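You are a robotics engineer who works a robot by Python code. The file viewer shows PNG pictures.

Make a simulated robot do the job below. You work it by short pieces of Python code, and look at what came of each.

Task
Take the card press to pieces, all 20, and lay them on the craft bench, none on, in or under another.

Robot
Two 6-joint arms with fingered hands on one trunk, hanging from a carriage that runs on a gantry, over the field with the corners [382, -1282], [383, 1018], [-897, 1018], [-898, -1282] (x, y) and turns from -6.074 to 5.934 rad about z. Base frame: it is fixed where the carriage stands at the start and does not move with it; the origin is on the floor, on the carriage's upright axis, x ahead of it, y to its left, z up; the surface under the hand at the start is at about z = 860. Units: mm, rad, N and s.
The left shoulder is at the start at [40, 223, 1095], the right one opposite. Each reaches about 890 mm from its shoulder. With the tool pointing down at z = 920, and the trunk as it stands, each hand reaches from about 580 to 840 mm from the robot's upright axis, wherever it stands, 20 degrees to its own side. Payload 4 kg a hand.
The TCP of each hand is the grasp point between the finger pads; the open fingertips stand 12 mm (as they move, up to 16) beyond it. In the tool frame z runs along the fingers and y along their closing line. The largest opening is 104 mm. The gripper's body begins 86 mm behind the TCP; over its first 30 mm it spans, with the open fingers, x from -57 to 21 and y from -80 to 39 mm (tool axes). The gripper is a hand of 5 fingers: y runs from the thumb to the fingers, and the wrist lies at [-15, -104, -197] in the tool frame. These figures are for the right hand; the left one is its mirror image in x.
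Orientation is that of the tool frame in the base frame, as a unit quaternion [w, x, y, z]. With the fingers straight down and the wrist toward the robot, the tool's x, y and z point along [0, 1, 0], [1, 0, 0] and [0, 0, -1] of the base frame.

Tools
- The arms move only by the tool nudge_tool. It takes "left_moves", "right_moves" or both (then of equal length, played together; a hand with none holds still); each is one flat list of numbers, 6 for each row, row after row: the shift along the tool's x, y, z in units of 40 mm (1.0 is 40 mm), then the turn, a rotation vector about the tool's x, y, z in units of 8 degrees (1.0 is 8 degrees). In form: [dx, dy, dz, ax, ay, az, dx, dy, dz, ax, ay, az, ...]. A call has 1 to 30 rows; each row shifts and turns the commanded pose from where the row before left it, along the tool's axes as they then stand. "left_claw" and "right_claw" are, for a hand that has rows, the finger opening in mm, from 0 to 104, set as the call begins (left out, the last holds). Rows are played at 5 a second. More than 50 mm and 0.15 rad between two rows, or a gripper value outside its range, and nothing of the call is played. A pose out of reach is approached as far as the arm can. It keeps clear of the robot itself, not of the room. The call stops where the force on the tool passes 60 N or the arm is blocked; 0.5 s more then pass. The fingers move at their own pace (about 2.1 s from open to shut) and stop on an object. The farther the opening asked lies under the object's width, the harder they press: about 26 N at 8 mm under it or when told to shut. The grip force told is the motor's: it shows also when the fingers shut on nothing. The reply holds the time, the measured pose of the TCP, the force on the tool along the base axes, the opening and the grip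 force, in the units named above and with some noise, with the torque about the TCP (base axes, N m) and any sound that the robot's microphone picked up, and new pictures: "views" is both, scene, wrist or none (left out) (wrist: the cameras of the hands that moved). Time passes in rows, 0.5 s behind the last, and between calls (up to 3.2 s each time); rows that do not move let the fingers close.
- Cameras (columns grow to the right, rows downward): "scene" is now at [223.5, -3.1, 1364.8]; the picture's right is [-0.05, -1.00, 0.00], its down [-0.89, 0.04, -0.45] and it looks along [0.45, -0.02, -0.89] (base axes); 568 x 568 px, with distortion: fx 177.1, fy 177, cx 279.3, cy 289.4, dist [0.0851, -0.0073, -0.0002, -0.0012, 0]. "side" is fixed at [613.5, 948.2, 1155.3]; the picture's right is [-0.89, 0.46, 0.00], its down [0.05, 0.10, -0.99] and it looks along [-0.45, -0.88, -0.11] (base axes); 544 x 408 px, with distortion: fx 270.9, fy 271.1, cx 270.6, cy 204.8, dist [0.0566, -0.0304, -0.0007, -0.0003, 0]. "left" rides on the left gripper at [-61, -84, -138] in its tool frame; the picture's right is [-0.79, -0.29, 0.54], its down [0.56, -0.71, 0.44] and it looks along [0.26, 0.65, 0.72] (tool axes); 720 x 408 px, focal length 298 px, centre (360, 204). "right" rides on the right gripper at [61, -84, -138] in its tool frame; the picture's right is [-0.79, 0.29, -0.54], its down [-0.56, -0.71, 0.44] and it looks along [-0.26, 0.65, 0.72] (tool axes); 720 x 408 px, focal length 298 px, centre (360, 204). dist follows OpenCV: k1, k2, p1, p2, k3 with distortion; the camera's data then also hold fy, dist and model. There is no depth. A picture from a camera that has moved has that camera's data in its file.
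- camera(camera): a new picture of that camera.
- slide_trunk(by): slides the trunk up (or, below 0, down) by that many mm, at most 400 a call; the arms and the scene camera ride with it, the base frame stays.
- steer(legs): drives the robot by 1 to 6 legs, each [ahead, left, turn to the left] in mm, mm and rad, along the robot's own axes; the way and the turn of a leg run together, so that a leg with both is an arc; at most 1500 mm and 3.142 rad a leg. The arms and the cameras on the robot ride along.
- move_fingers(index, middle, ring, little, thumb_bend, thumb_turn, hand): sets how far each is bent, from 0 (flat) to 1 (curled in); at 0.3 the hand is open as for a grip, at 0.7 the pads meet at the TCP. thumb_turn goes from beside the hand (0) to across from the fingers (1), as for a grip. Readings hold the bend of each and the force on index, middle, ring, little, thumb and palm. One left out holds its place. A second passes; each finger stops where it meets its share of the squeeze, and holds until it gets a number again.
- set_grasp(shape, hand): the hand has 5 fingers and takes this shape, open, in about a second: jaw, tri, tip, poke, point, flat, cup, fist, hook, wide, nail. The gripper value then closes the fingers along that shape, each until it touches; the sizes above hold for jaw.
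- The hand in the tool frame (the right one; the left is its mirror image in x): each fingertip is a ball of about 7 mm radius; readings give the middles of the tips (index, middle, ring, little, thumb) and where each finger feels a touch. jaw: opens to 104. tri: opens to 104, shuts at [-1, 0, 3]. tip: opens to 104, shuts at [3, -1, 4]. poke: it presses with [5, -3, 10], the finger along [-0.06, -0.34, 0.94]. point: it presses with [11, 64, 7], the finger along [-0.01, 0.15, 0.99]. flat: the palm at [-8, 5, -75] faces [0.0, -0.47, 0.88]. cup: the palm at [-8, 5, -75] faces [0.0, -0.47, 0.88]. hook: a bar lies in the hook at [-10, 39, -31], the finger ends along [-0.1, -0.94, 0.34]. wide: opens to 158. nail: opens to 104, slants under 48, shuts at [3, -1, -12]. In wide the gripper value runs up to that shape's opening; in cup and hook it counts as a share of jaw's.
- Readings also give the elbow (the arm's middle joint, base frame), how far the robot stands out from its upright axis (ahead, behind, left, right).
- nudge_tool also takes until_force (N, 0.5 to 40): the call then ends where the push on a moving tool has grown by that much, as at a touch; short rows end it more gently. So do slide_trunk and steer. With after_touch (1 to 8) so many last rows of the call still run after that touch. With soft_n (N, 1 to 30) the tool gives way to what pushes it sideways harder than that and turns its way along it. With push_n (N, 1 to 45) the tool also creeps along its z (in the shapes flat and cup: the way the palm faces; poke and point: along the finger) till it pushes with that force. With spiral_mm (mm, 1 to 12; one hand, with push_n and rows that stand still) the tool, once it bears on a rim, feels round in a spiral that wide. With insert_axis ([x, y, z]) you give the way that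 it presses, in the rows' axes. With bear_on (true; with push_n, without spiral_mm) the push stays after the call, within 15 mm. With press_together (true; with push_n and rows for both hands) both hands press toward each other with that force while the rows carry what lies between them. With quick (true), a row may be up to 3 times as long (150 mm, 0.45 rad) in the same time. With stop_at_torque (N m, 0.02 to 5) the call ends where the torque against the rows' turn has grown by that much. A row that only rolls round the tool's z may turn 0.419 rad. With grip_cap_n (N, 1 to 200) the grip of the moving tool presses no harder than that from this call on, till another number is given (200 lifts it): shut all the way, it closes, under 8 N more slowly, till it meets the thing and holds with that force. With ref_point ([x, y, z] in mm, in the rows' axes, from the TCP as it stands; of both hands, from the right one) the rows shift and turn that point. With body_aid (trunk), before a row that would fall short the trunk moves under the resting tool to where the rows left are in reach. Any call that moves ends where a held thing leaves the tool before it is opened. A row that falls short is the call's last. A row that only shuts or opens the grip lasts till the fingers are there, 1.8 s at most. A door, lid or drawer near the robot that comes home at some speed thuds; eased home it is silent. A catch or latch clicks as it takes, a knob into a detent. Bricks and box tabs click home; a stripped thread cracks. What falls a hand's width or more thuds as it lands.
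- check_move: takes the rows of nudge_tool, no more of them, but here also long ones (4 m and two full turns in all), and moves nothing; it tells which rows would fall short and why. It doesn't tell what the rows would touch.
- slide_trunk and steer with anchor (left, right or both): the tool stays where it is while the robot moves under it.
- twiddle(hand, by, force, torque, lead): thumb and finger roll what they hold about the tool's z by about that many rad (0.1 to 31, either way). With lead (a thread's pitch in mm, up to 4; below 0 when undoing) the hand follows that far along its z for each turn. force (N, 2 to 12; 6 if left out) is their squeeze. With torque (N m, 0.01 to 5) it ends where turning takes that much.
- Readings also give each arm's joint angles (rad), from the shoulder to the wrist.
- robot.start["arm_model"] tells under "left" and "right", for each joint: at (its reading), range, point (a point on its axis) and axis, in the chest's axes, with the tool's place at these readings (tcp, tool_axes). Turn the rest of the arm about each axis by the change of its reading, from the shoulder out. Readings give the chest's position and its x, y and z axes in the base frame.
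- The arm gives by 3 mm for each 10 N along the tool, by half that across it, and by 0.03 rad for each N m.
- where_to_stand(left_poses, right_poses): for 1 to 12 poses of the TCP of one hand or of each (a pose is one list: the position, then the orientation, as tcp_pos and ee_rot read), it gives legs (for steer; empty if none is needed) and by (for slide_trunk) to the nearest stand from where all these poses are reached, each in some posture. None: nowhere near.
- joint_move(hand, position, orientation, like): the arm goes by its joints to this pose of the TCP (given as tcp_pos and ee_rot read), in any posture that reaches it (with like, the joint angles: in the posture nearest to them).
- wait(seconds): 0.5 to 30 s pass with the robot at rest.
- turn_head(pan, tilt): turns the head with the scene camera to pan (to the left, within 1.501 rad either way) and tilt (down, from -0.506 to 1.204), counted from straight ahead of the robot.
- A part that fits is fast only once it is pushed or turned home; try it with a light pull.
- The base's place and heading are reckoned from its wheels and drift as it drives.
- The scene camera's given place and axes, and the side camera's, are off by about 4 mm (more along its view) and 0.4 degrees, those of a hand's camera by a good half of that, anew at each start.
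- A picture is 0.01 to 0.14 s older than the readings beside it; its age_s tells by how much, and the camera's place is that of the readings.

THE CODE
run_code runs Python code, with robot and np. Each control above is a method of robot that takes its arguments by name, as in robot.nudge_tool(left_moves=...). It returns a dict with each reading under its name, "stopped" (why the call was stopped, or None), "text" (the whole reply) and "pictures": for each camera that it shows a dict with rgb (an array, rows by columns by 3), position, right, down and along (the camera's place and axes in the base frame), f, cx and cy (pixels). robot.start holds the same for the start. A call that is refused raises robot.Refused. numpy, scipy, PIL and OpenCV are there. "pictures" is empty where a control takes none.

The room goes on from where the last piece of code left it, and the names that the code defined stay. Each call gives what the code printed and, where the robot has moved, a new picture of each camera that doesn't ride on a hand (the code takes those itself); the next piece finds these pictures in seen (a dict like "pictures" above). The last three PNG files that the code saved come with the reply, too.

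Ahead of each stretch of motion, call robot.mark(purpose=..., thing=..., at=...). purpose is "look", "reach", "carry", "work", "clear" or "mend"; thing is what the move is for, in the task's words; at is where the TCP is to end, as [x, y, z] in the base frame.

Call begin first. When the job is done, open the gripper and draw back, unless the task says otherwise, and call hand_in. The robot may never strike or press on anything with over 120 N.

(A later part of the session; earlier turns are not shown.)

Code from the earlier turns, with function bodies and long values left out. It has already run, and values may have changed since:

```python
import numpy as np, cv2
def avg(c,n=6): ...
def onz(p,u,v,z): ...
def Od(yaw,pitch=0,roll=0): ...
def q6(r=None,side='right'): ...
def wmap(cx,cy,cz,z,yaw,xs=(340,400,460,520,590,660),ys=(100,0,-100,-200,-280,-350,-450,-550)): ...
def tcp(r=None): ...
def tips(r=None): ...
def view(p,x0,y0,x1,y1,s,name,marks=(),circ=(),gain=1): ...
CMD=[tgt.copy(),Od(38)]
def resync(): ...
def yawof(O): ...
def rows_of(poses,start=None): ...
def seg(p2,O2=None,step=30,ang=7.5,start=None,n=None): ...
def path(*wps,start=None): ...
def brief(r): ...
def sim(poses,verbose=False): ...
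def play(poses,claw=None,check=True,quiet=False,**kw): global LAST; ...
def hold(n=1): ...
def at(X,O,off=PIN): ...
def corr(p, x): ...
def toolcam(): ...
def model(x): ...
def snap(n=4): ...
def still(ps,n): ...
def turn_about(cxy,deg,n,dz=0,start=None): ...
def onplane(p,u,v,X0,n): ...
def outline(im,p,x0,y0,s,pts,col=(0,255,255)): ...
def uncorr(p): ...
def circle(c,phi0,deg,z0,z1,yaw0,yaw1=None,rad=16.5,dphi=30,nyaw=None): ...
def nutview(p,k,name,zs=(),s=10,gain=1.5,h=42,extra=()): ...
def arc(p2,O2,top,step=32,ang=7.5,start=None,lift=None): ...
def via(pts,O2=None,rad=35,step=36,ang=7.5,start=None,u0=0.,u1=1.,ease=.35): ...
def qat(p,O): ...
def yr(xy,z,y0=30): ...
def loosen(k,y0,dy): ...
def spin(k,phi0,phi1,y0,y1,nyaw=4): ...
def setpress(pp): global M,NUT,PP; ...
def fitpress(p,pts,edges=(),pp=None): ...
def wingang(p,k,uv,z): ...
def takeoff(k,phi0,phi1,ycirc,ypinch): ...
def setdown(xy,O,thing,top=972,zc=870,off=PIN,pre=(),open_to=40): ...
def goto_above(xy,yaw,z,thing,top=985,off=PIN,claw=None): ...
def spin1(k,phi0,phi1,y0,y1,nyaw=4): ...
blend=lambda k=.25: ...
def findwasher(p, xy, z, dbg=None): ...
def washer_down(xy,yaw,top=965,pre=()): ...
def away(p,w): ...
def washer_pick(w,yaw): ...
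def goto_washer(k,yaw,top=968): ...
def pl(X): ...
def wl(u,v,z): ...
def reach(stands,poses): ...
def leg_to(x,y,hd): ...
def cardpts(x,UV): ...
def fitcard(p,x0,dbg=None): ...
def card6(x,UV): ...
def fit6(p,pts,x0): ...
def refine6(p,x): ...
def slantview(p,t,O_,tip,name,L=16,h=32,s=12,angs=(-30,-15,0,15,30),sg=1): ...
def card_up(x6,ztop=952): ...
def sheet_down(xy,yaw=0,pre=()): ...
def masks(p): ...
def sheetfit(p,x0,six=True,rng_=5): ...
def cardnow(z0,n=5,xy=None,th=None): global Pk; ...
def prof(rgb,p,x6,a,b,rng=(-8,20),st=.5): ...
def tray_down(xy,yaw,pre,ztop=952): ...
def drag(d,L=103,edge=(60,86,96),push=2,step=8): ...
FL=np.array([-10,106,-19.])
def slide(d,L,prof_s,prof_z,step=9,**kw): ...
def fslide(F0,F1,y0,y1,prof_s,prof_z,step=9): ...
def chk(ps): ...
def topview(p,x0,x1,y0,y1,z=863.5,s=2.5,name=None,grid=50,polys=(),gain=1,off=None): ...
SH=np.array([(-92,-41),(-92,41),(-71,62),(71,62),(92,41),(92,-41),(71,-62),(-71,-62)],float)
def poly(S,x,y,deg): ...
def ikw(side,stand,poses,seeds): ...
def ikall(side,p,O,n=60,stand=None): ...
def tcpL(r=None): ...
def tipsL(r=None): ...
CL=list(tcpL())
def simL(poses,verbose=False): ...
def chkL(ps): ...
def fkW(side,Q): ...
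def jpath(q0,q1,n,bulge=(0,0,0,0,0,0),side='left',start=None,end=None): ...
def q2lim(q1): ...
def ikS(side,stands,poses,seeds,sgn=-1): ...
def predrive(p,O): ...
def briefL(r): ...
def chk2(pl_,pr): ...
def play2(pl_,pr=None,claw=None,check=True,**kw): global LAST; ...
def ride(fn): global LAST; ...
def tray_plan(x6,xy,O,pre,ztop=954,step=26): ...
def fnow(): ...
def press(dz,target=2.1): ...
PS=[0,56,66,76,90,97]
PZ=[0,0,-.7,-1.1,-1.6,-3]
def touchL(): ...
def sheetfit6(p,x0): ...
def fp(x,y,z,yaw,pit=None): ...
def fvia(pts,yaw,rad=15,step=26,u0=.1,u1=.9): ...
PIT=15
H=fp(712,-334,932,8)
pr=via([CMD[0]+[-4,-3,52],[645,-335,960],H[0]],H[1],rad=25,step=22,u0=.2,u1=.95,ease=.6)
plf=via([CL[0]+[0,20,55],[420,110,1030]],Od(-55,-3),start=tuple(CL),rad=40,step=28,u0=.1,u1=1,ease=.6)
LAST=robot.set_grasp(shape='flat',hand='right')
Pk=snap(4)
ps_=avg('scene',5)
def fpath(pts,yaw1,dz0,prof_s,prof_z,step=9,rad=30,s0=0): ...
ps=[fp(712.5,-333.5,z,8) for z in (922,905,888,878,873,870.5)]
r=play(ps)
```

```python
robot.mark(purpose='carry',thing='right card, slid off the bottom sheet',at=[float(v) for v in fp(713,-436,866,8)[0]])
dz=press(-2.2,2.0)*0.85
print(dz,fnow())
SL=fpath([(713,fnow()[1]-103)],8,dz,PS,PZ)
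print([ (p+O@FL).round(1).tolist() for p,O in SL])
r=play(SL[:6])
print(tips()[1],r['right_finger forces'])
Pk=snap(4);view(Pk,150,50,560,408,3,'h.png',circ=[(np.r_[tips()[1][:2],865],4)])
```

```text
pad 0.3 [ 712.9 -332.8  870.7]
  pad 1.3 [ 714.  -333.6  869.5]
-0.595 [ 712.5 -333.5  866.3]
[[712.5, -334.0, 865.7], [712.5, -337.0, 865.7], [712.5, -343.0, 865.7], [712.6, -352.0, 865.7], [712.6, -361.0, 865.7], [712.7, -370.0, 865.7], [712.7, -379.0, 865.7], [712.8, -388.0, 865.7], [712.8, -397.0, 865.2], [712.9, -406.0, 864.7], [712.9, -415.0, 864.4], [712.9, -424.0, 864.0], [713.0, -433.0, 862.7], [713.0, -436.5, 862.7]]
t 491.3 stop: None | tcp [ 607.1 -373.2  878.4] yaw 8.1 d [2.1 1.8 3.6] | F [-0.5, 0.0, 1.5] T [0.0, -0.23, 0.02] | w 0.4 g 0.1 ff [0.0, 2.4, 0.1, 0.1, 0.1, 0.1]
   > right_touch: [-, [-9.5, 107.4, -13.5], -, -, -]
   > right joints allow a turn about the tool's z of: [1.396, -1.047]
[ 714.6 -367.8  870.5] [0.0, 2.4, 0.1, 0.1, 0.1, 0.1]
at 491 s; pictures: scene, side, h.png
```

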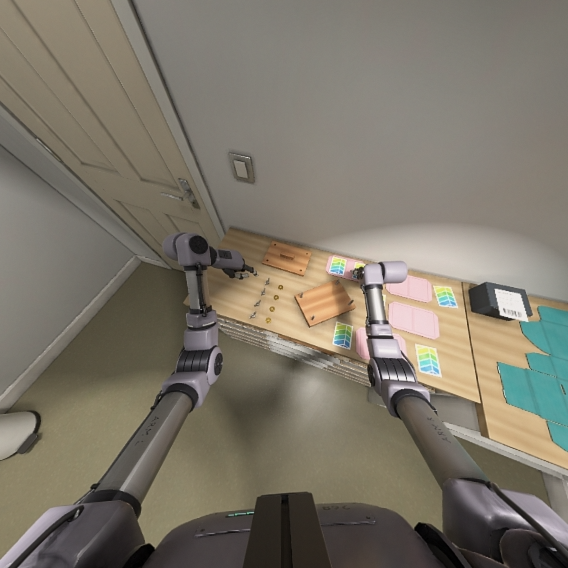

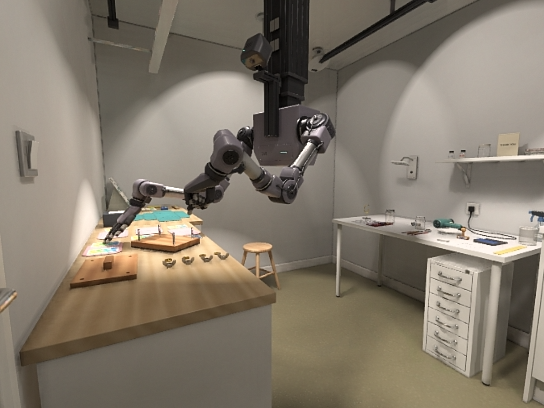

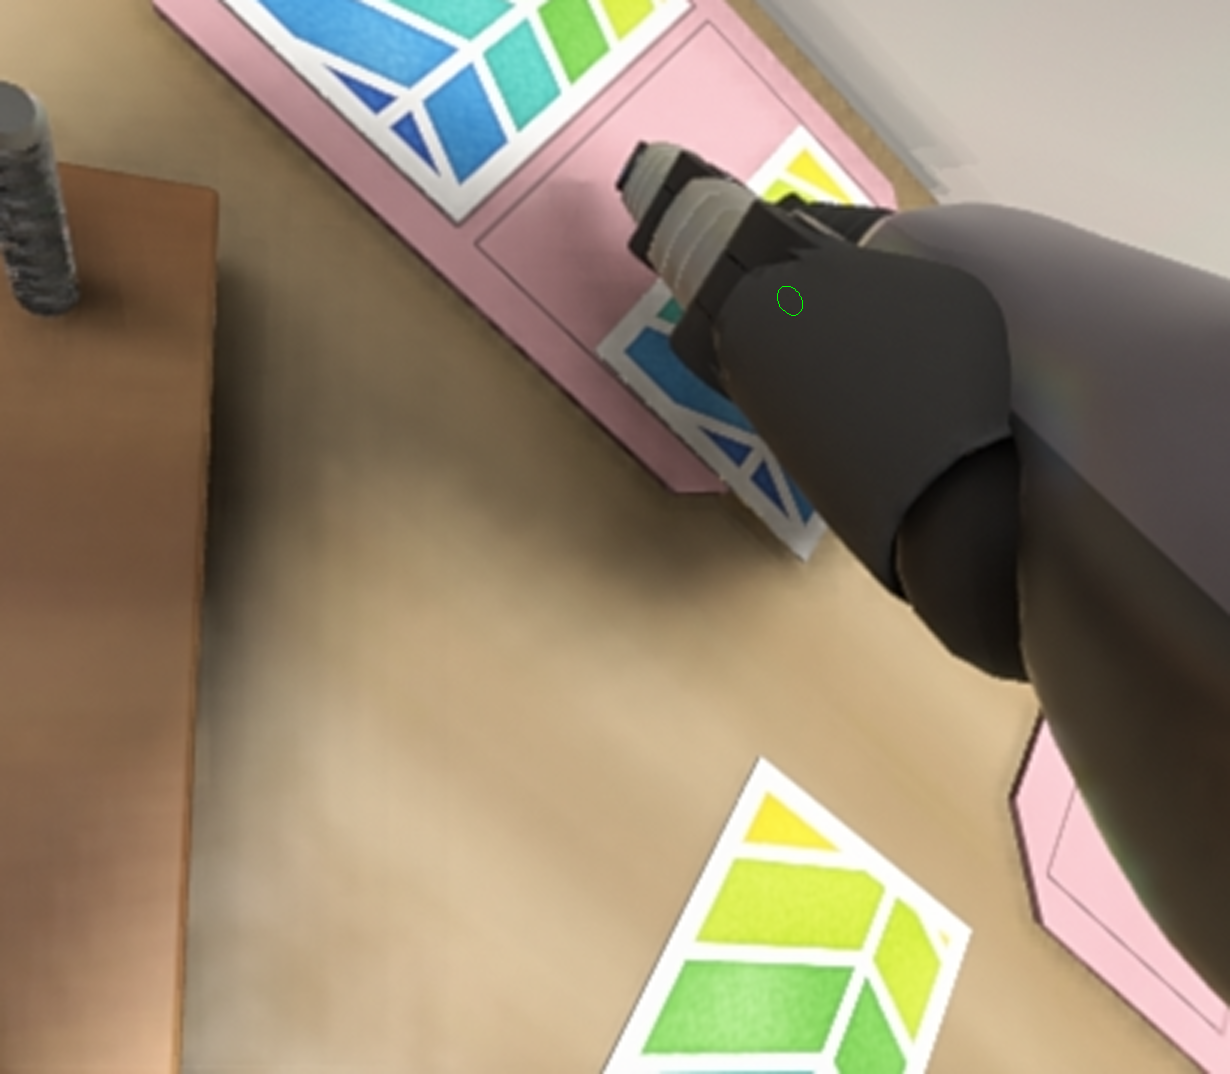

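```python
def pk(p,uv,z,x0=150,y0=50,s=3):
    u,v=(np.array(uv)+.5)/s-.5+[x0,y0];return onz(p,u,v,z)
print(pk(Pk,(598,351),865),pk(Pk,(802,126),865),pk(Pk,(806,559),865),pk(Pk,(675,490),863))
r=play(SL[6:])
print(tips()[1],r['right_finger forces'])
Pk=snap(4);view(Pk,150,0,560,358,3,'h.png',circ=[(np.r_[tips()[1][:2],863],4)])
```

```text
[ 663.1 -338.4  865. ] [ 763.2 -341.9  865. ] [ 660.8 -407.7  865. ] [ 651.5 -372.   863. ]
t 493.6 stop: None | tcp [ 605.7 -442.5  873.3] yaw 7.8 d [ 0.4 -1.   1.5] | F [-0.7, -0.4, 1.0] T [0.01, -0.15, -0.02] | w 0.4 g 0.0 ff [0.1, 1.4, 0.0, 0.0, 0.1, 0.0]
   > right_touch: [-, [-7.8, 109.8, -16.6], -, -, -]
   > right joints allow a turn about the tool's z of: [1.571, -1.047]
[ 715.6 -437.3  865.4] [0.1, 1.4, 0.0, 0.0, 0.1, 0.0]
at 494 s; pictures: scene, side, h.png
```

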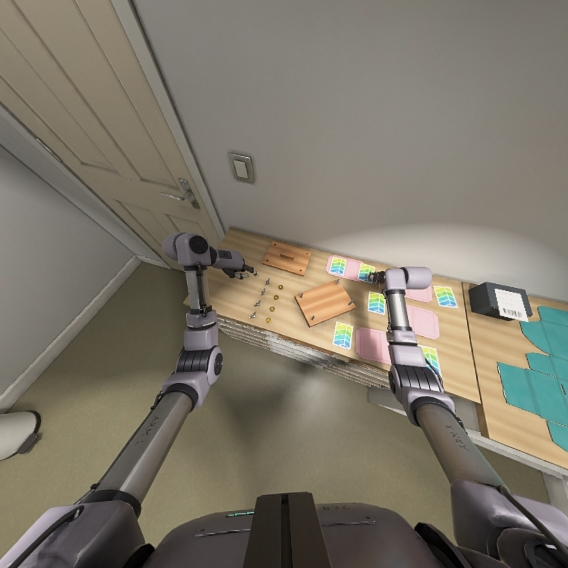

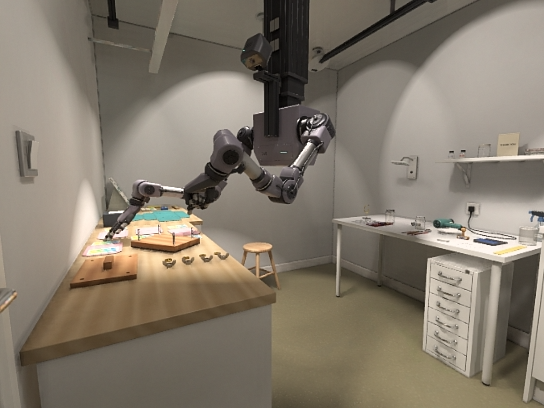

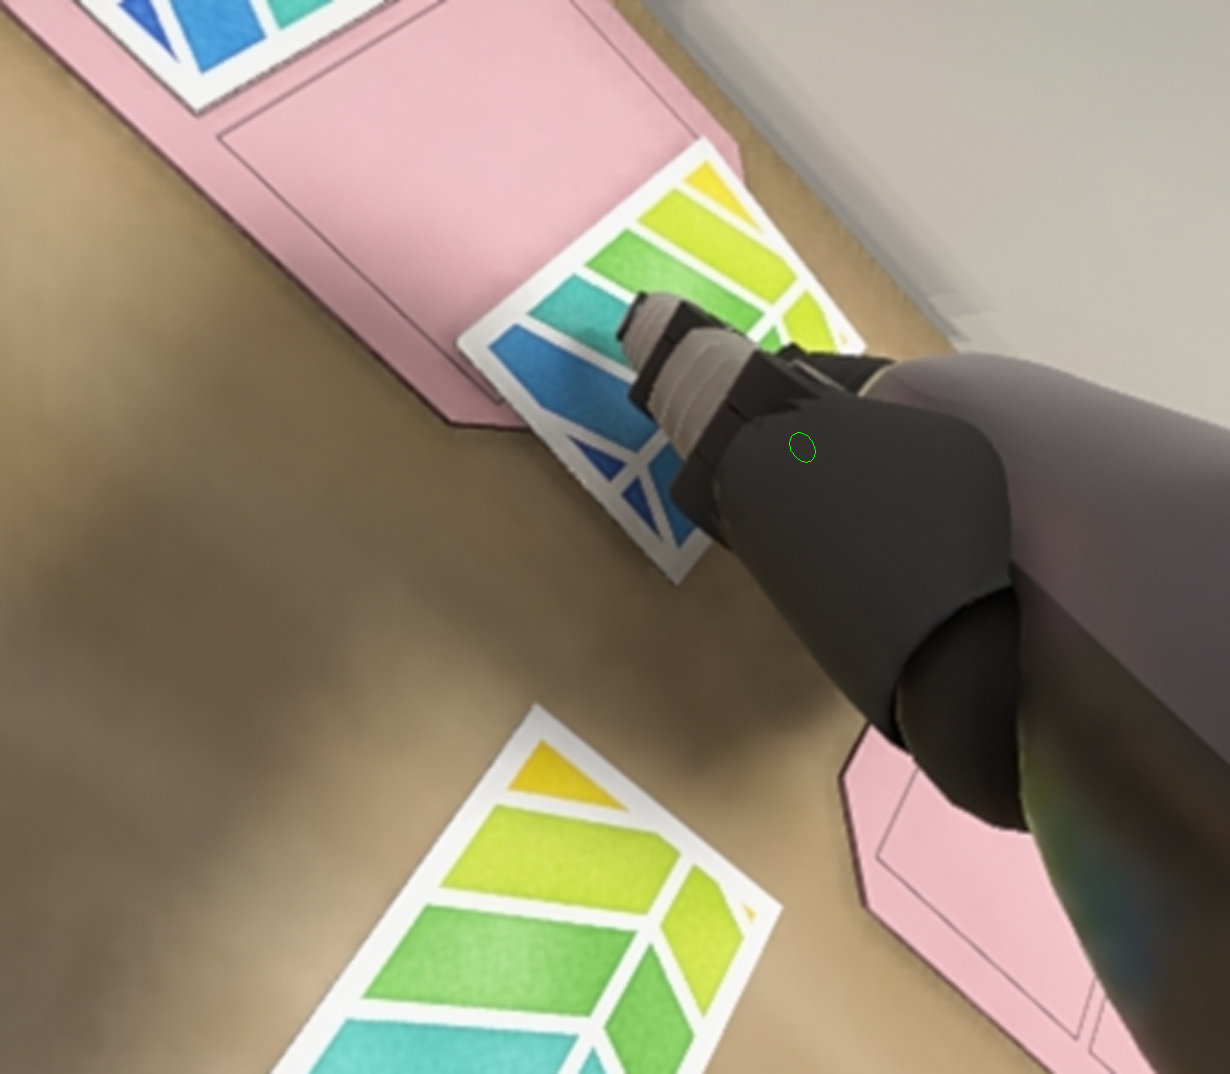

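```python
for n,uv,z in (('nl',(458,342),866),('fl',(703,137),866),('nr',(677,584),861.7),('fr',(865,347),861.7),('sh',(450,425),863.5),('sh2',(738,147),863.5)):
    print(n,pk(Pk,uv,z,150,0))
print(tips(),fnow(),LAST['right_bend'],LAST['right_fingertips'])
ps_=avg('scene',5)
topview(ps_,540,810,-560,-60,s=2.5,name='t.png',polys=[poly(SH,712,-300,-90.6)])
```

```text
nl [ 664.1 -362.1  866. ]
fl [ 764.4 -365.7  866. ]
nr [ 660.3 -431.9  861.7]
fr [ 760.2 -436.   861.7]
sh [ 649.5 -372.6  863.5]
sh2 [ 775.4 -373.5  863.5]
[[ 701.4 -413.9  871.5]
 [ 715.6 -437.3  865.4]
 [ 710.5 -463.4  871. ]
 [ 694.3 -489.5  888.9]
 [ 665.7 -392.5  904.5]] [ 713.  -436.5  862.7] [0.0, 0.0, 0.0, 0.01, 0.7, 0.0] [[15.4, 95.8, -23.8], [-9.7, 107.9, -20.7], [-34.9, 98.2, -23.8], [-58.6, 74.6, -36.0], [41.3, 55.9, -47.4]]
at 494 s; pictures: t.png
```

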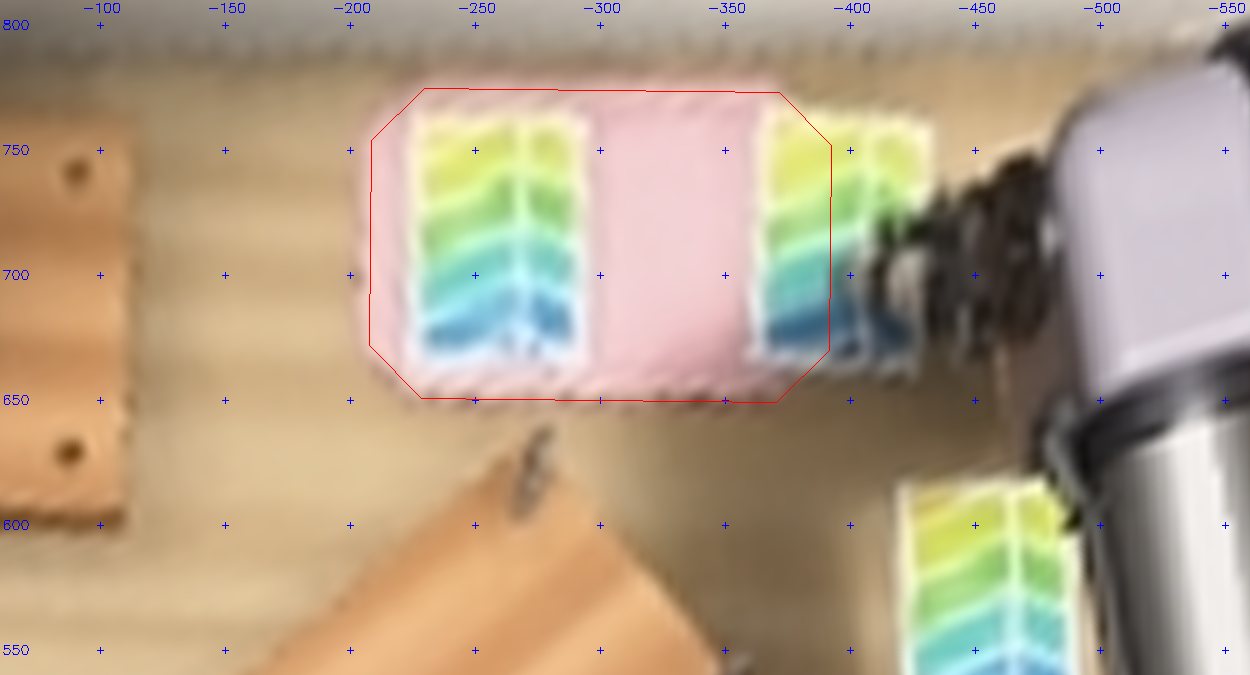

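```python
def fq(x,y,z,yaw,pit,roll=0): O=Od(yaw,pit,roll);return (at([x,y,z],O,FL),O)
robot.mark(purpose='mend',thing='right card, still overlapping the bottom sheet',at=[float(v) for v in fq(712,-470,863,8,4)[0]])
ps=[fq(712.5,-436,869,8,14),fq(712,-432,875,8,10,1),fq(711,-427.5,874,8,6,2.5),fq(710.5,-426.5,869,8,4,3),fq(710.5,-426.5,865.5,8,4,3)]
print(chk(ps+[fq(710.5,-470,863,8,4,-2)]))
r=play(ps)
print(tips(),r['right_finger forces'])
```

```text
every row is in reach
t 495.0 stop: None | tcp [ 603.2 -432.1  856.6] yaw 8.5 d [ 0.2 -1.2  2.1] | F [0.3, 1.8, 1.6] T [0.03, -0.1, -0.03] | w 0.4 g 0.0 ff [0.0, 1.0, 0.0, 0.0, 0.0, 0.1]
   > right_touch: [-, [-9.8, 107.3, -13.1], -, -, -]
   > right joints allow a turn about the tool's z of: [1.92, -1.222]
[[ 697.3 -403.8  874.7]
 [ 710.1 -427.3  867.7]
 [ 706.9 -453.1  872. ]
 [ 687.9 -480.5  884.5]
 [ 655.9 -385.   902.2]] [0.0, 1.0, 0.0, 0.0, 0.0, 0.1]
at 495 s; pictures: scene, side
```

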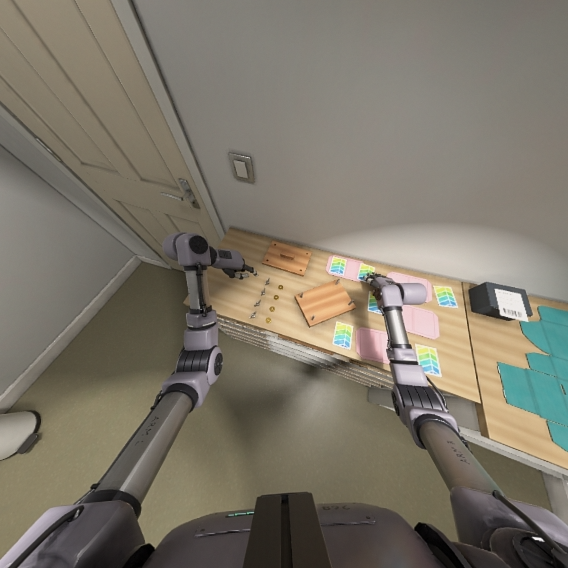

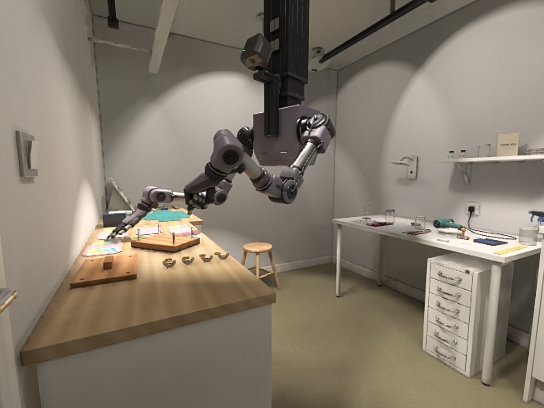

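```python
robot.mark(purpose='carry',thing='right card, slid off the bottom sheet',at=[float(v) for v in fq(710.5,-469,864,8,4)[0]])
S_=[.5,2.5,6,11,17,24,31,37,41,42.5]
ps=[fq(710.5,-426.5-s,864.5-.4*s/42,8,4,3-4*s/42.5) for s in S_]
r=play(ps)
print(tips(),r['right_finger forces'])
Pk=snap(4);view(Pk,150,0,560,358,3,'h.png',circ=[(np.r_[tips()[1][:2],862],4)])
ps_=avg('scene',5)
topview(ps_,540,810,-560,-60,s=2.5,name='t.png',polys=[poly(SH,712,-300,-90.6)])
```

```text
t 497.2 stop: None | tcp [ 603.7 -475.   853.9] yaw 7.8 d [ 0.6 -0.8  1.5] | F [0.7, -0.2, 0.2] T [0.02, -0.01, 0.02] | w 0.4 g 0.1 ff [0.0, 0.1, 0.0, 0.1, 0.0, 0.0]
   > right joints allow a turn about the tool's z of: [1.92, -1.222]
[[ 697.9 -446.3  871. ]
 [ 710.6 -470.3  865.7]
 [ 707.1 -495.9  871.4]
 [ 687.8 -522.3  885.4]
 [ 656.4 -425.6  897. ]] [0.0, 0.1, 0.0, 0.1, 0.0, 0.0]
at 497 s; pictures: scene, side, h.png, t.png
```

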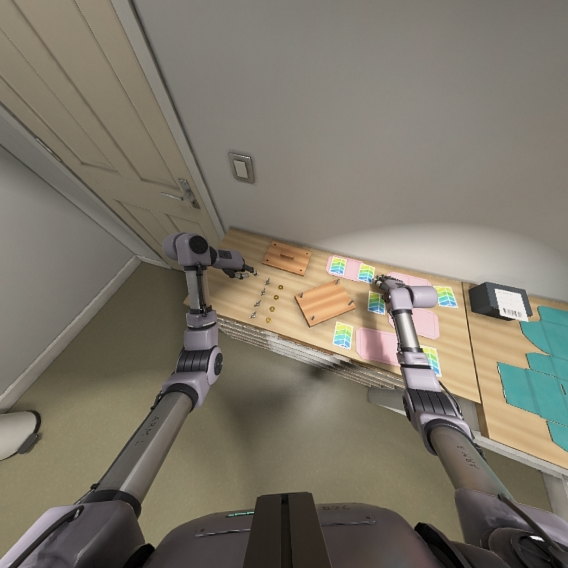

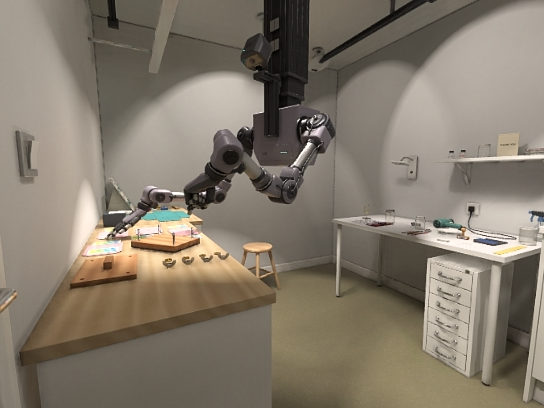

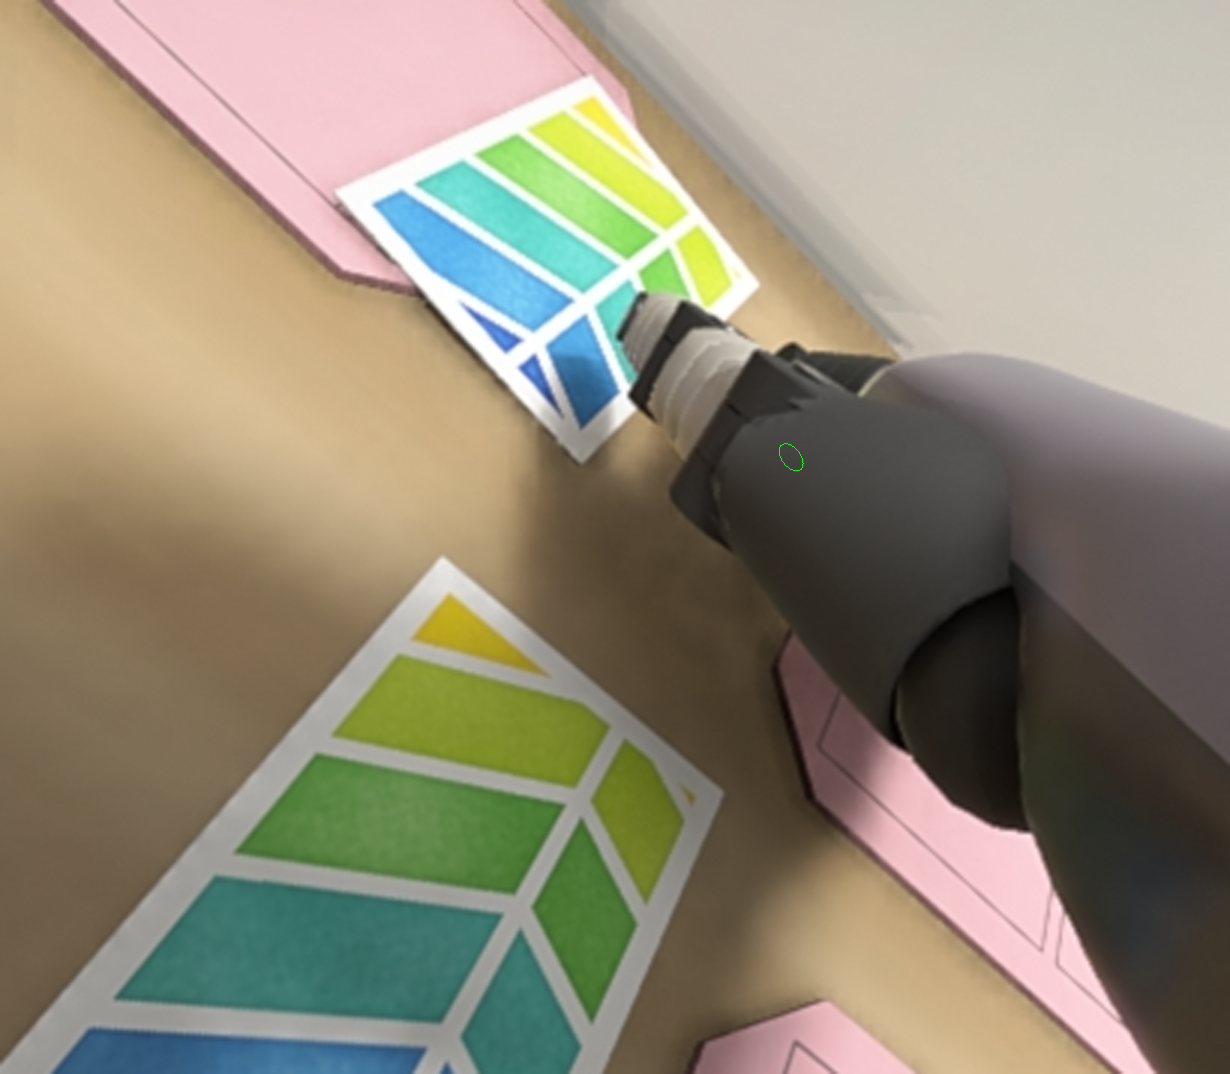

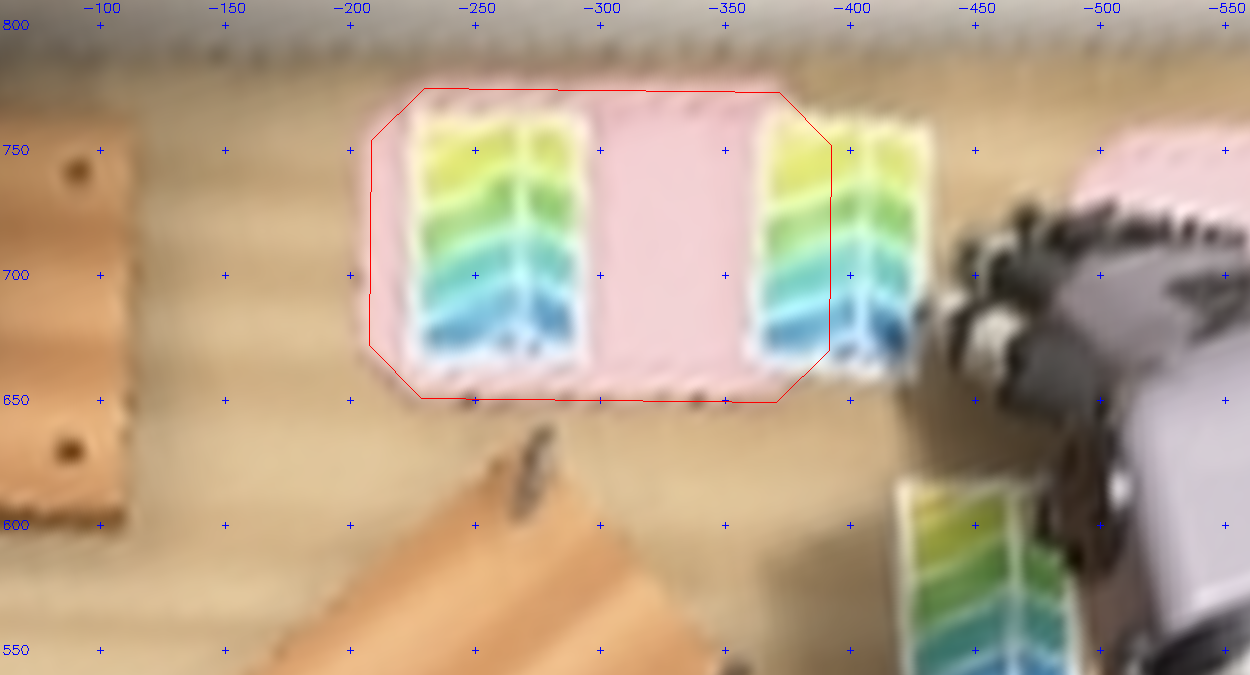

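```python
robot.mark(purpose='mend',thing='right card, still overlapping the bottom sheet',at=[float(v) for v in fq(713,-353,867,8,12)[0]])
ps=[fq(711,-468,870,8,5,-1),fq(711,-455,880,8,7),fq(712,-428,886,8,9),fq(712.5,-395,887,8,11),fq(713,-367,884,8,12),fq(713,-355,877,8,12),fq(713,-353,870.5,8,12),fq(713,-353,867,8,12)]
print(chk(ps+[fq(713,-414,862,8,12)]))
r=play(ps)
print(tips(),r['right_finger forces'])
```

```text
every row is in reach
t 499.3 stop: None | tcp [ 607.  -359.2  871.9] yaw 7.8 d [ 2.  -1.1  1.4] | F [-0.3, 0.5, 0.8] T [-0.02, -0.09, 0.04] | w 0.4 g 0.0 ff [0.1, 1.0, 0.1, 0.0, 0.0, 0.0]
   > right_touch: [-, [-10.3, 107.6, -13.3], -, -, -]
   > right joints allow a turn about the tool's z of: [1.396, -1.222]
[[ 702.6 -330.6  875.5]
 [ 715.6 -354.3  869.6]
 [ 711.8 -380.1  874.9]
 [ 694.6 -406.4  891.6]
 [ 665.3 -309.6  906.9]] [0.1, 1.0, 0.1, 0.0, 0.0, 0.0]
at 499 s; pictures: scene, side
```

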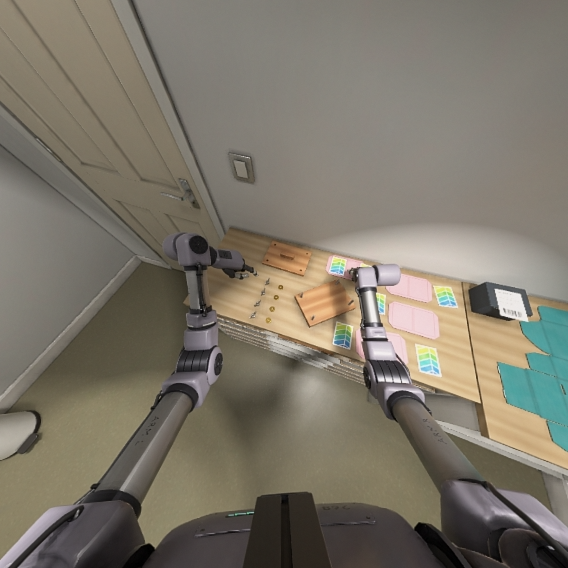

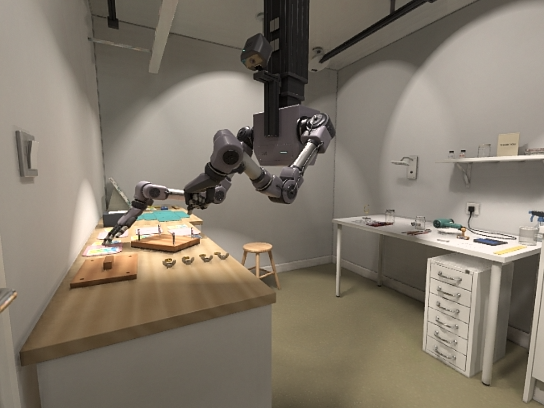

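```python
robot.mark(purpose='carry',thing='right card, pushed off the bottom sheet',at=[float(v) for v in fq(712,-413,862,8,12)[0]])
ps=[fq(712,y,867.9,8,12) for y in (-355,-360,-366,-373,-379,-383)]
r=play(ps)
print(tips()[1],r['right_finger forces'])
Pk=snap(4);view(Pk,150,0,560,358,3,'h.png',circ=[(np.r_[tips()[1][:2],863],4)])
ps_=avg('scene',5)
topview(ps_,540,810,-560,-60,s=2.5,name='t.png',polys=[poly(SH,712,-300,-90.6)])
```

```text
t 500.8 stop: None | tcp [ 605.  -388.3  872.9] yaw 7.8 d [ 1.  -0.2  1.5] | F [-0.4, 0.4, 0.1] T [0.02, -0.01, 0.01] | w 0.4 g 0.1 ff [0.0, 0.2, 0.0, 0.1, 0.0, 0.0]
   > right joints allow a turn about the tool's z of: [1.571, -1.222]
[ 713.6 -383.5  870.3] [0.0, 0.2, 0.0, 0.1, 0.0, 0.0]
at 501 s; pictures: scene, side, h.png, t.png
```

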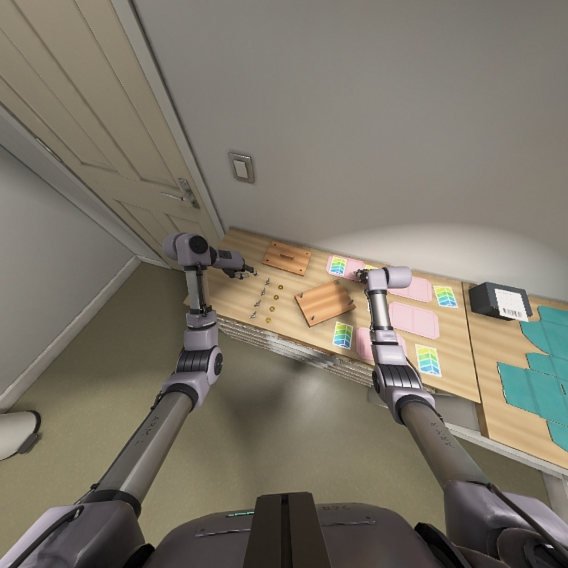

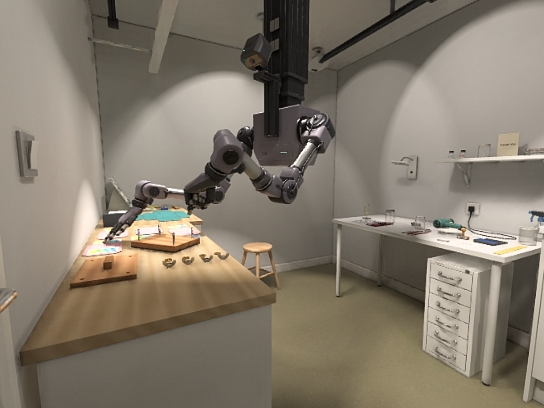

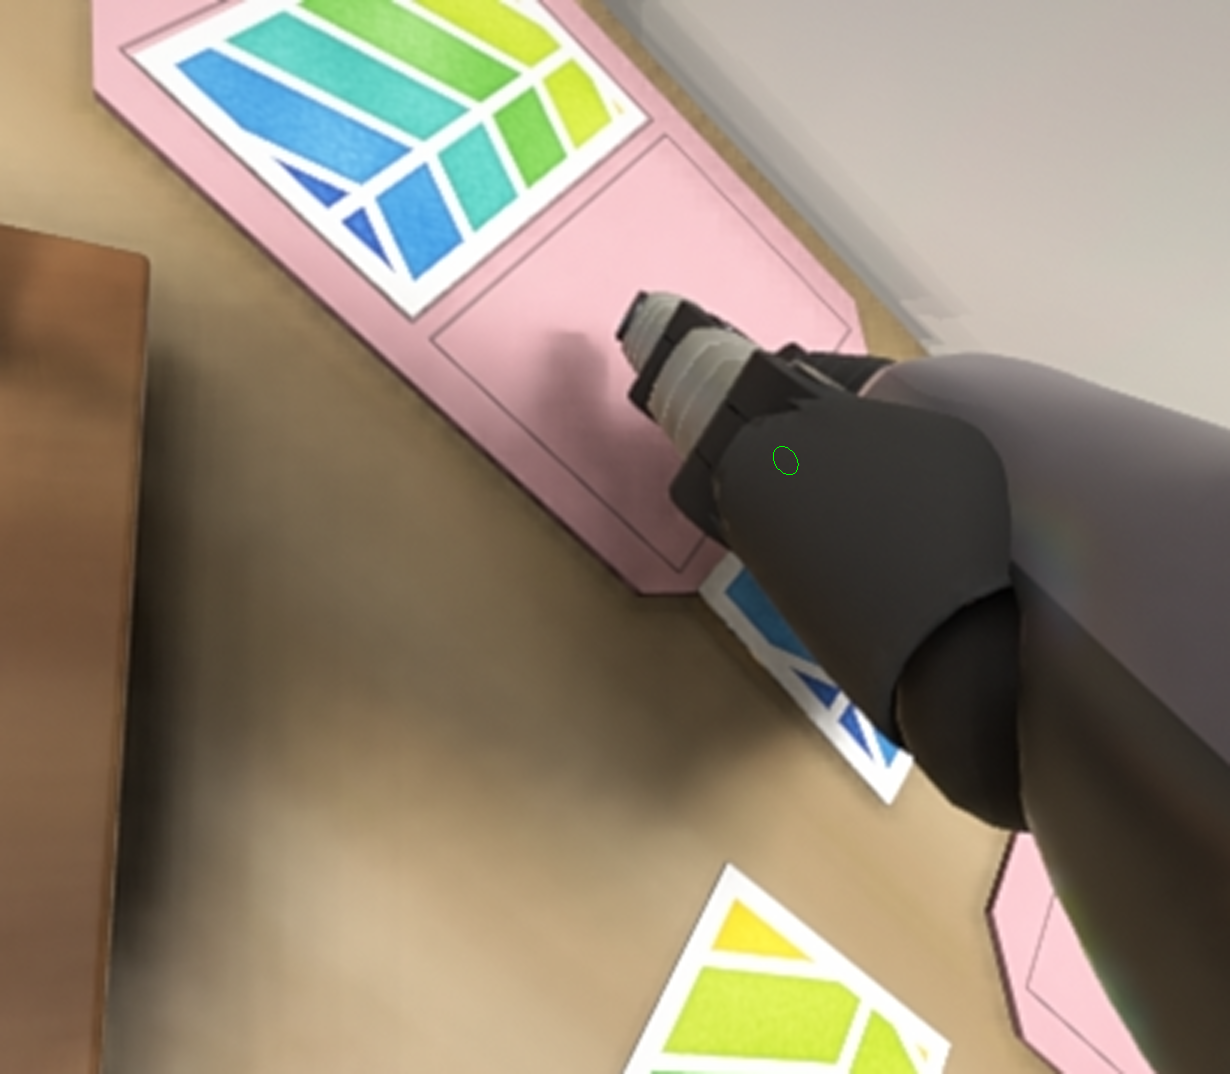

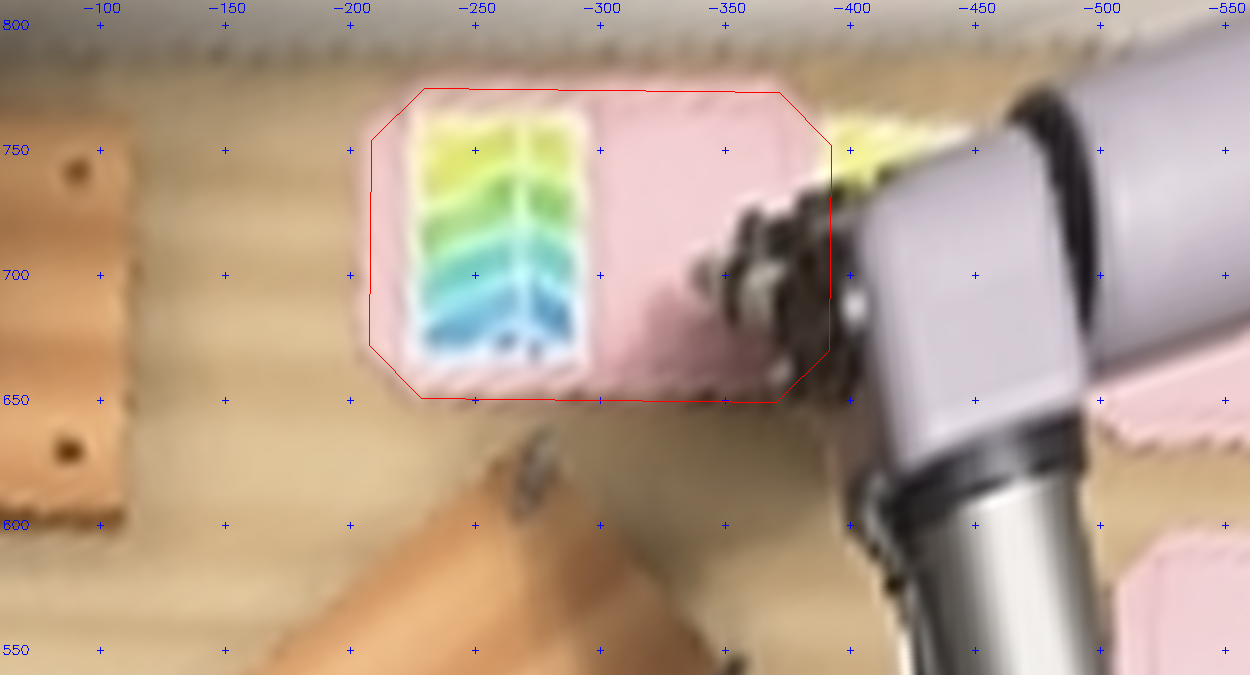

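```python
print(pk(Pk,(699,588),864.5,150,0),pk(Pk,(888,805),861.7,150,0))
ps=[fq(712,y,z,8,12) for y,z in ((-385,867.2),(-390,866.8),(-395,865.5),(-399,863),(-403,862.2),(-408,862),(-413,862),(-415,862))]
r=play(ps)
print(tips()[1],r['right_finger forces'])
Pk=snap(4);view(Pk,150,0,560,358,3,'h.png',circ=[(np.r_[tips()[1][:2],863],4)])
ps_=avg('scene',5)
topview(ps_,540,810,-560,-60,s=2.5,name='t.png',polys=[poly(SH,712,-300,-90.6)])
```

```text
[ 663.5 -383.1  864.5] [ 656.5 -454.5  861.7]
t 503.0 stop: None | tcp [ 605.8 -420.   868.6] yaw 8.2 d [1.8 0.1 3.1] | F [0.0, 1.1, 3.4] T [0.01, -0.41, 0.12] | w 0.4 g 0.0 ff [0.0, 3.8, 0.0, 0.0, 0.0, 0.0]
   > right_touch: [-, [-10.2, 108.0, -15.7], -, -, -]
   > right joints allow a turn about the tool's z of: [1.571, -1.047]
[ 714.9 -414.3  869.2] [0.0, 3.8, 0.0, 0.0, 0.0, 0.0]
at 503 s; pictures: scene, side, h.png, t.png
```

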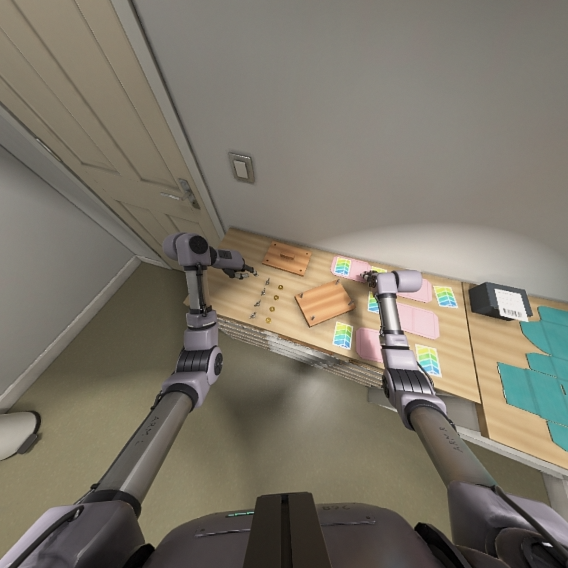

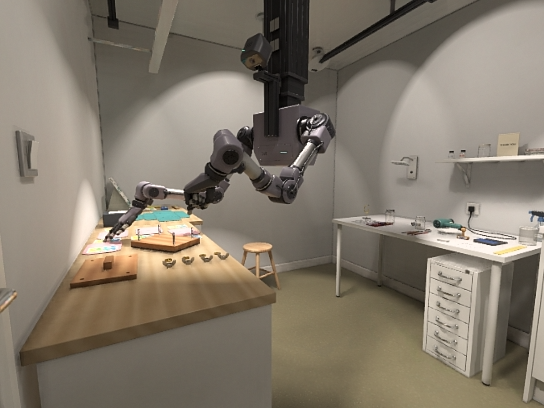

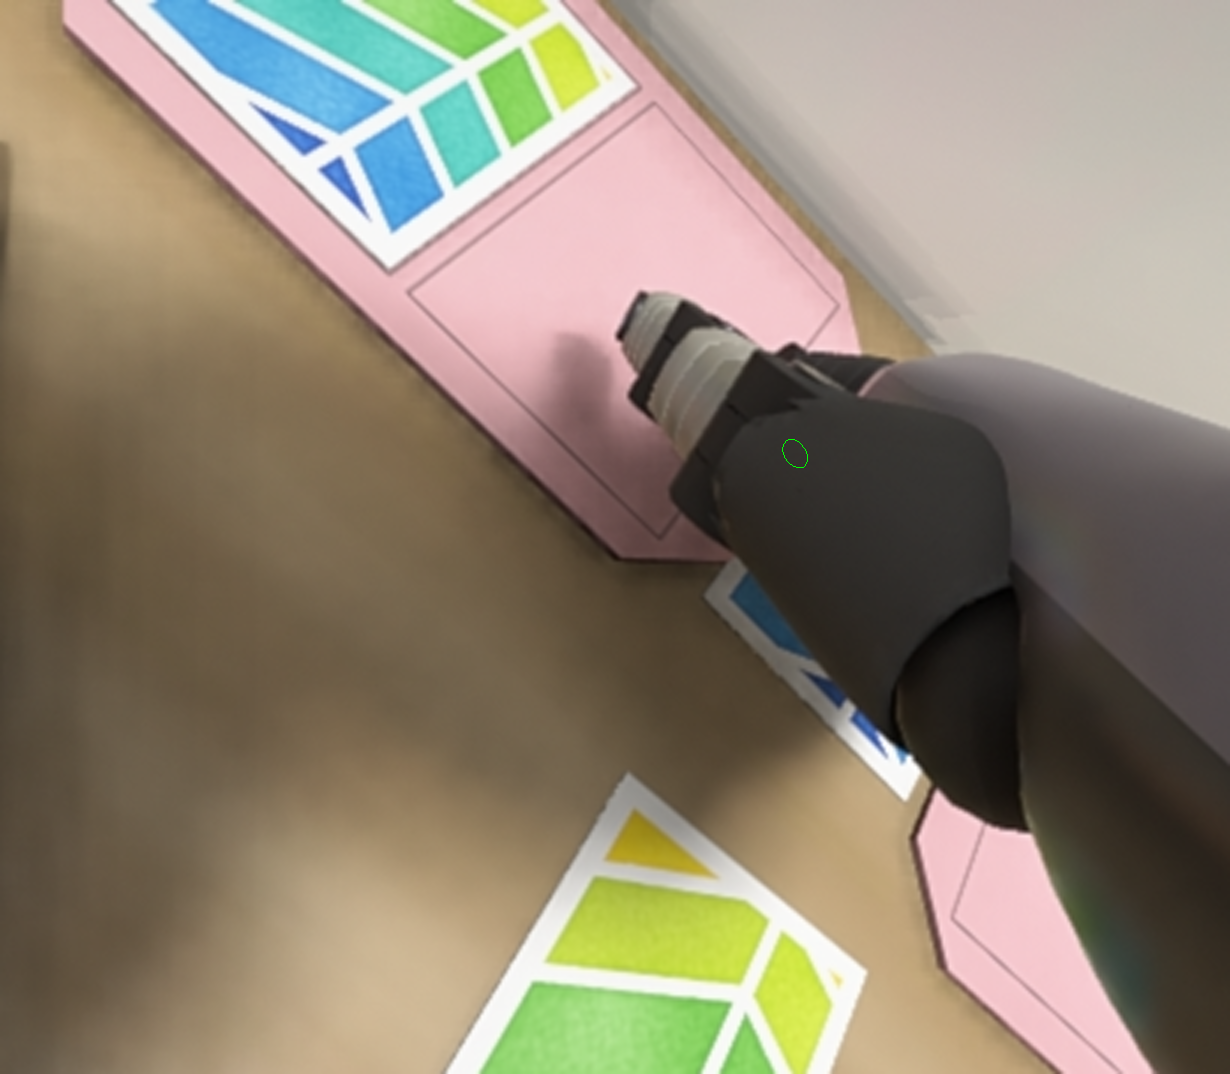

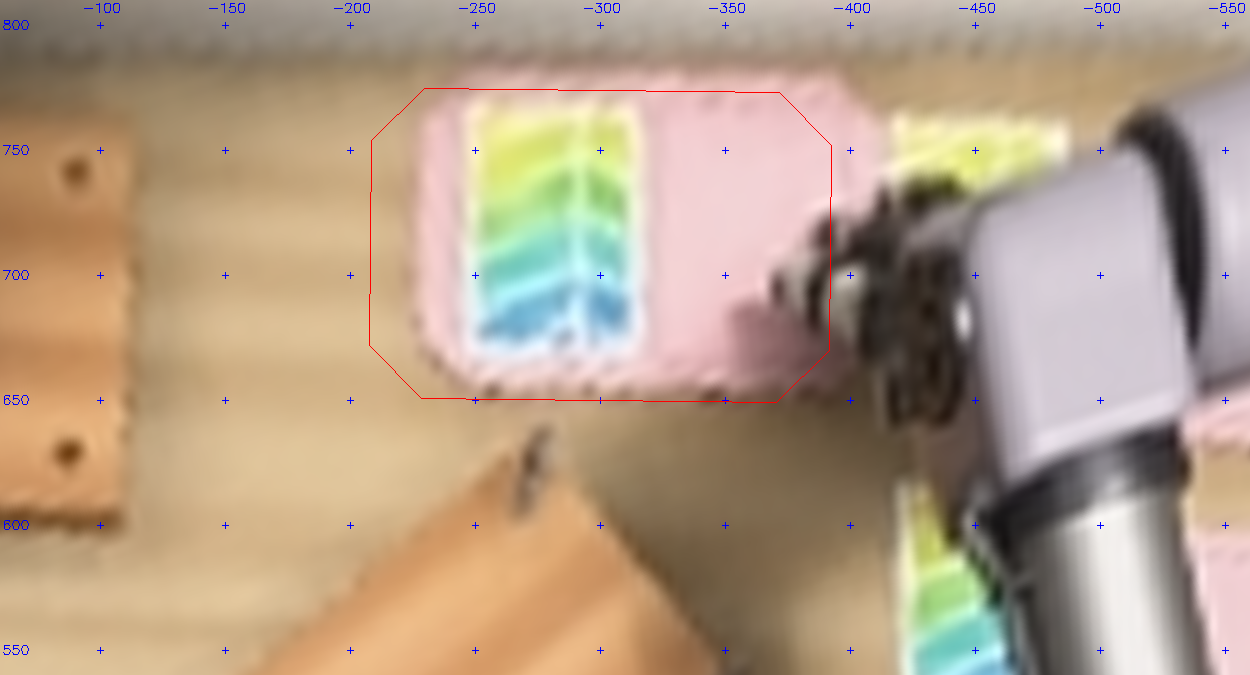

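```python
for n,uv,z in (('card nl',(705,596),861.7),('card nr',(906,801),861.7),('sh n',(619,556),863.5),('sh f',(841,272),863.5),('sh nl',(63,22),863.5),('s3 a',(916,838),863.5),('s3 b',(946,966),863.5),('Lcard nr',(390,266),864.7),('Lcard fr',(634,86),864.7),('line n',(661,535),863.5),('line f',(838,305),863.5)):
    print(n,pk(Pk,uv,z,150,0))
view(Pk,340,160,480,300,8,'h.png',gain=1.5)
topview(ps_,630,800,-540,-370,s=6,name='t.png',grid=20)
```

```text
card nl [ 662.9 -415.9  861.7]
card nr [ 659.6 -486.4  861.7]
sh n [ 653.5 -394.3  863.5]
sh f [ 781.1 -395.1  863.5]
sh nl [ 656.2 -248.7  863.5]
s3 a [ 652.4 -491.6  863.5]
s3 b [ 632.2 -511.9  863.5]
Lcard nr [ 666.9 -318.8  864.7]
Lcard fr [ 767.9 -319.7  864.7]
line n [ 665.6 -398.9  863.5]
line f [ 769.4 -400.2  863.5]
at 503 s; pictures: h.png, t.png
```

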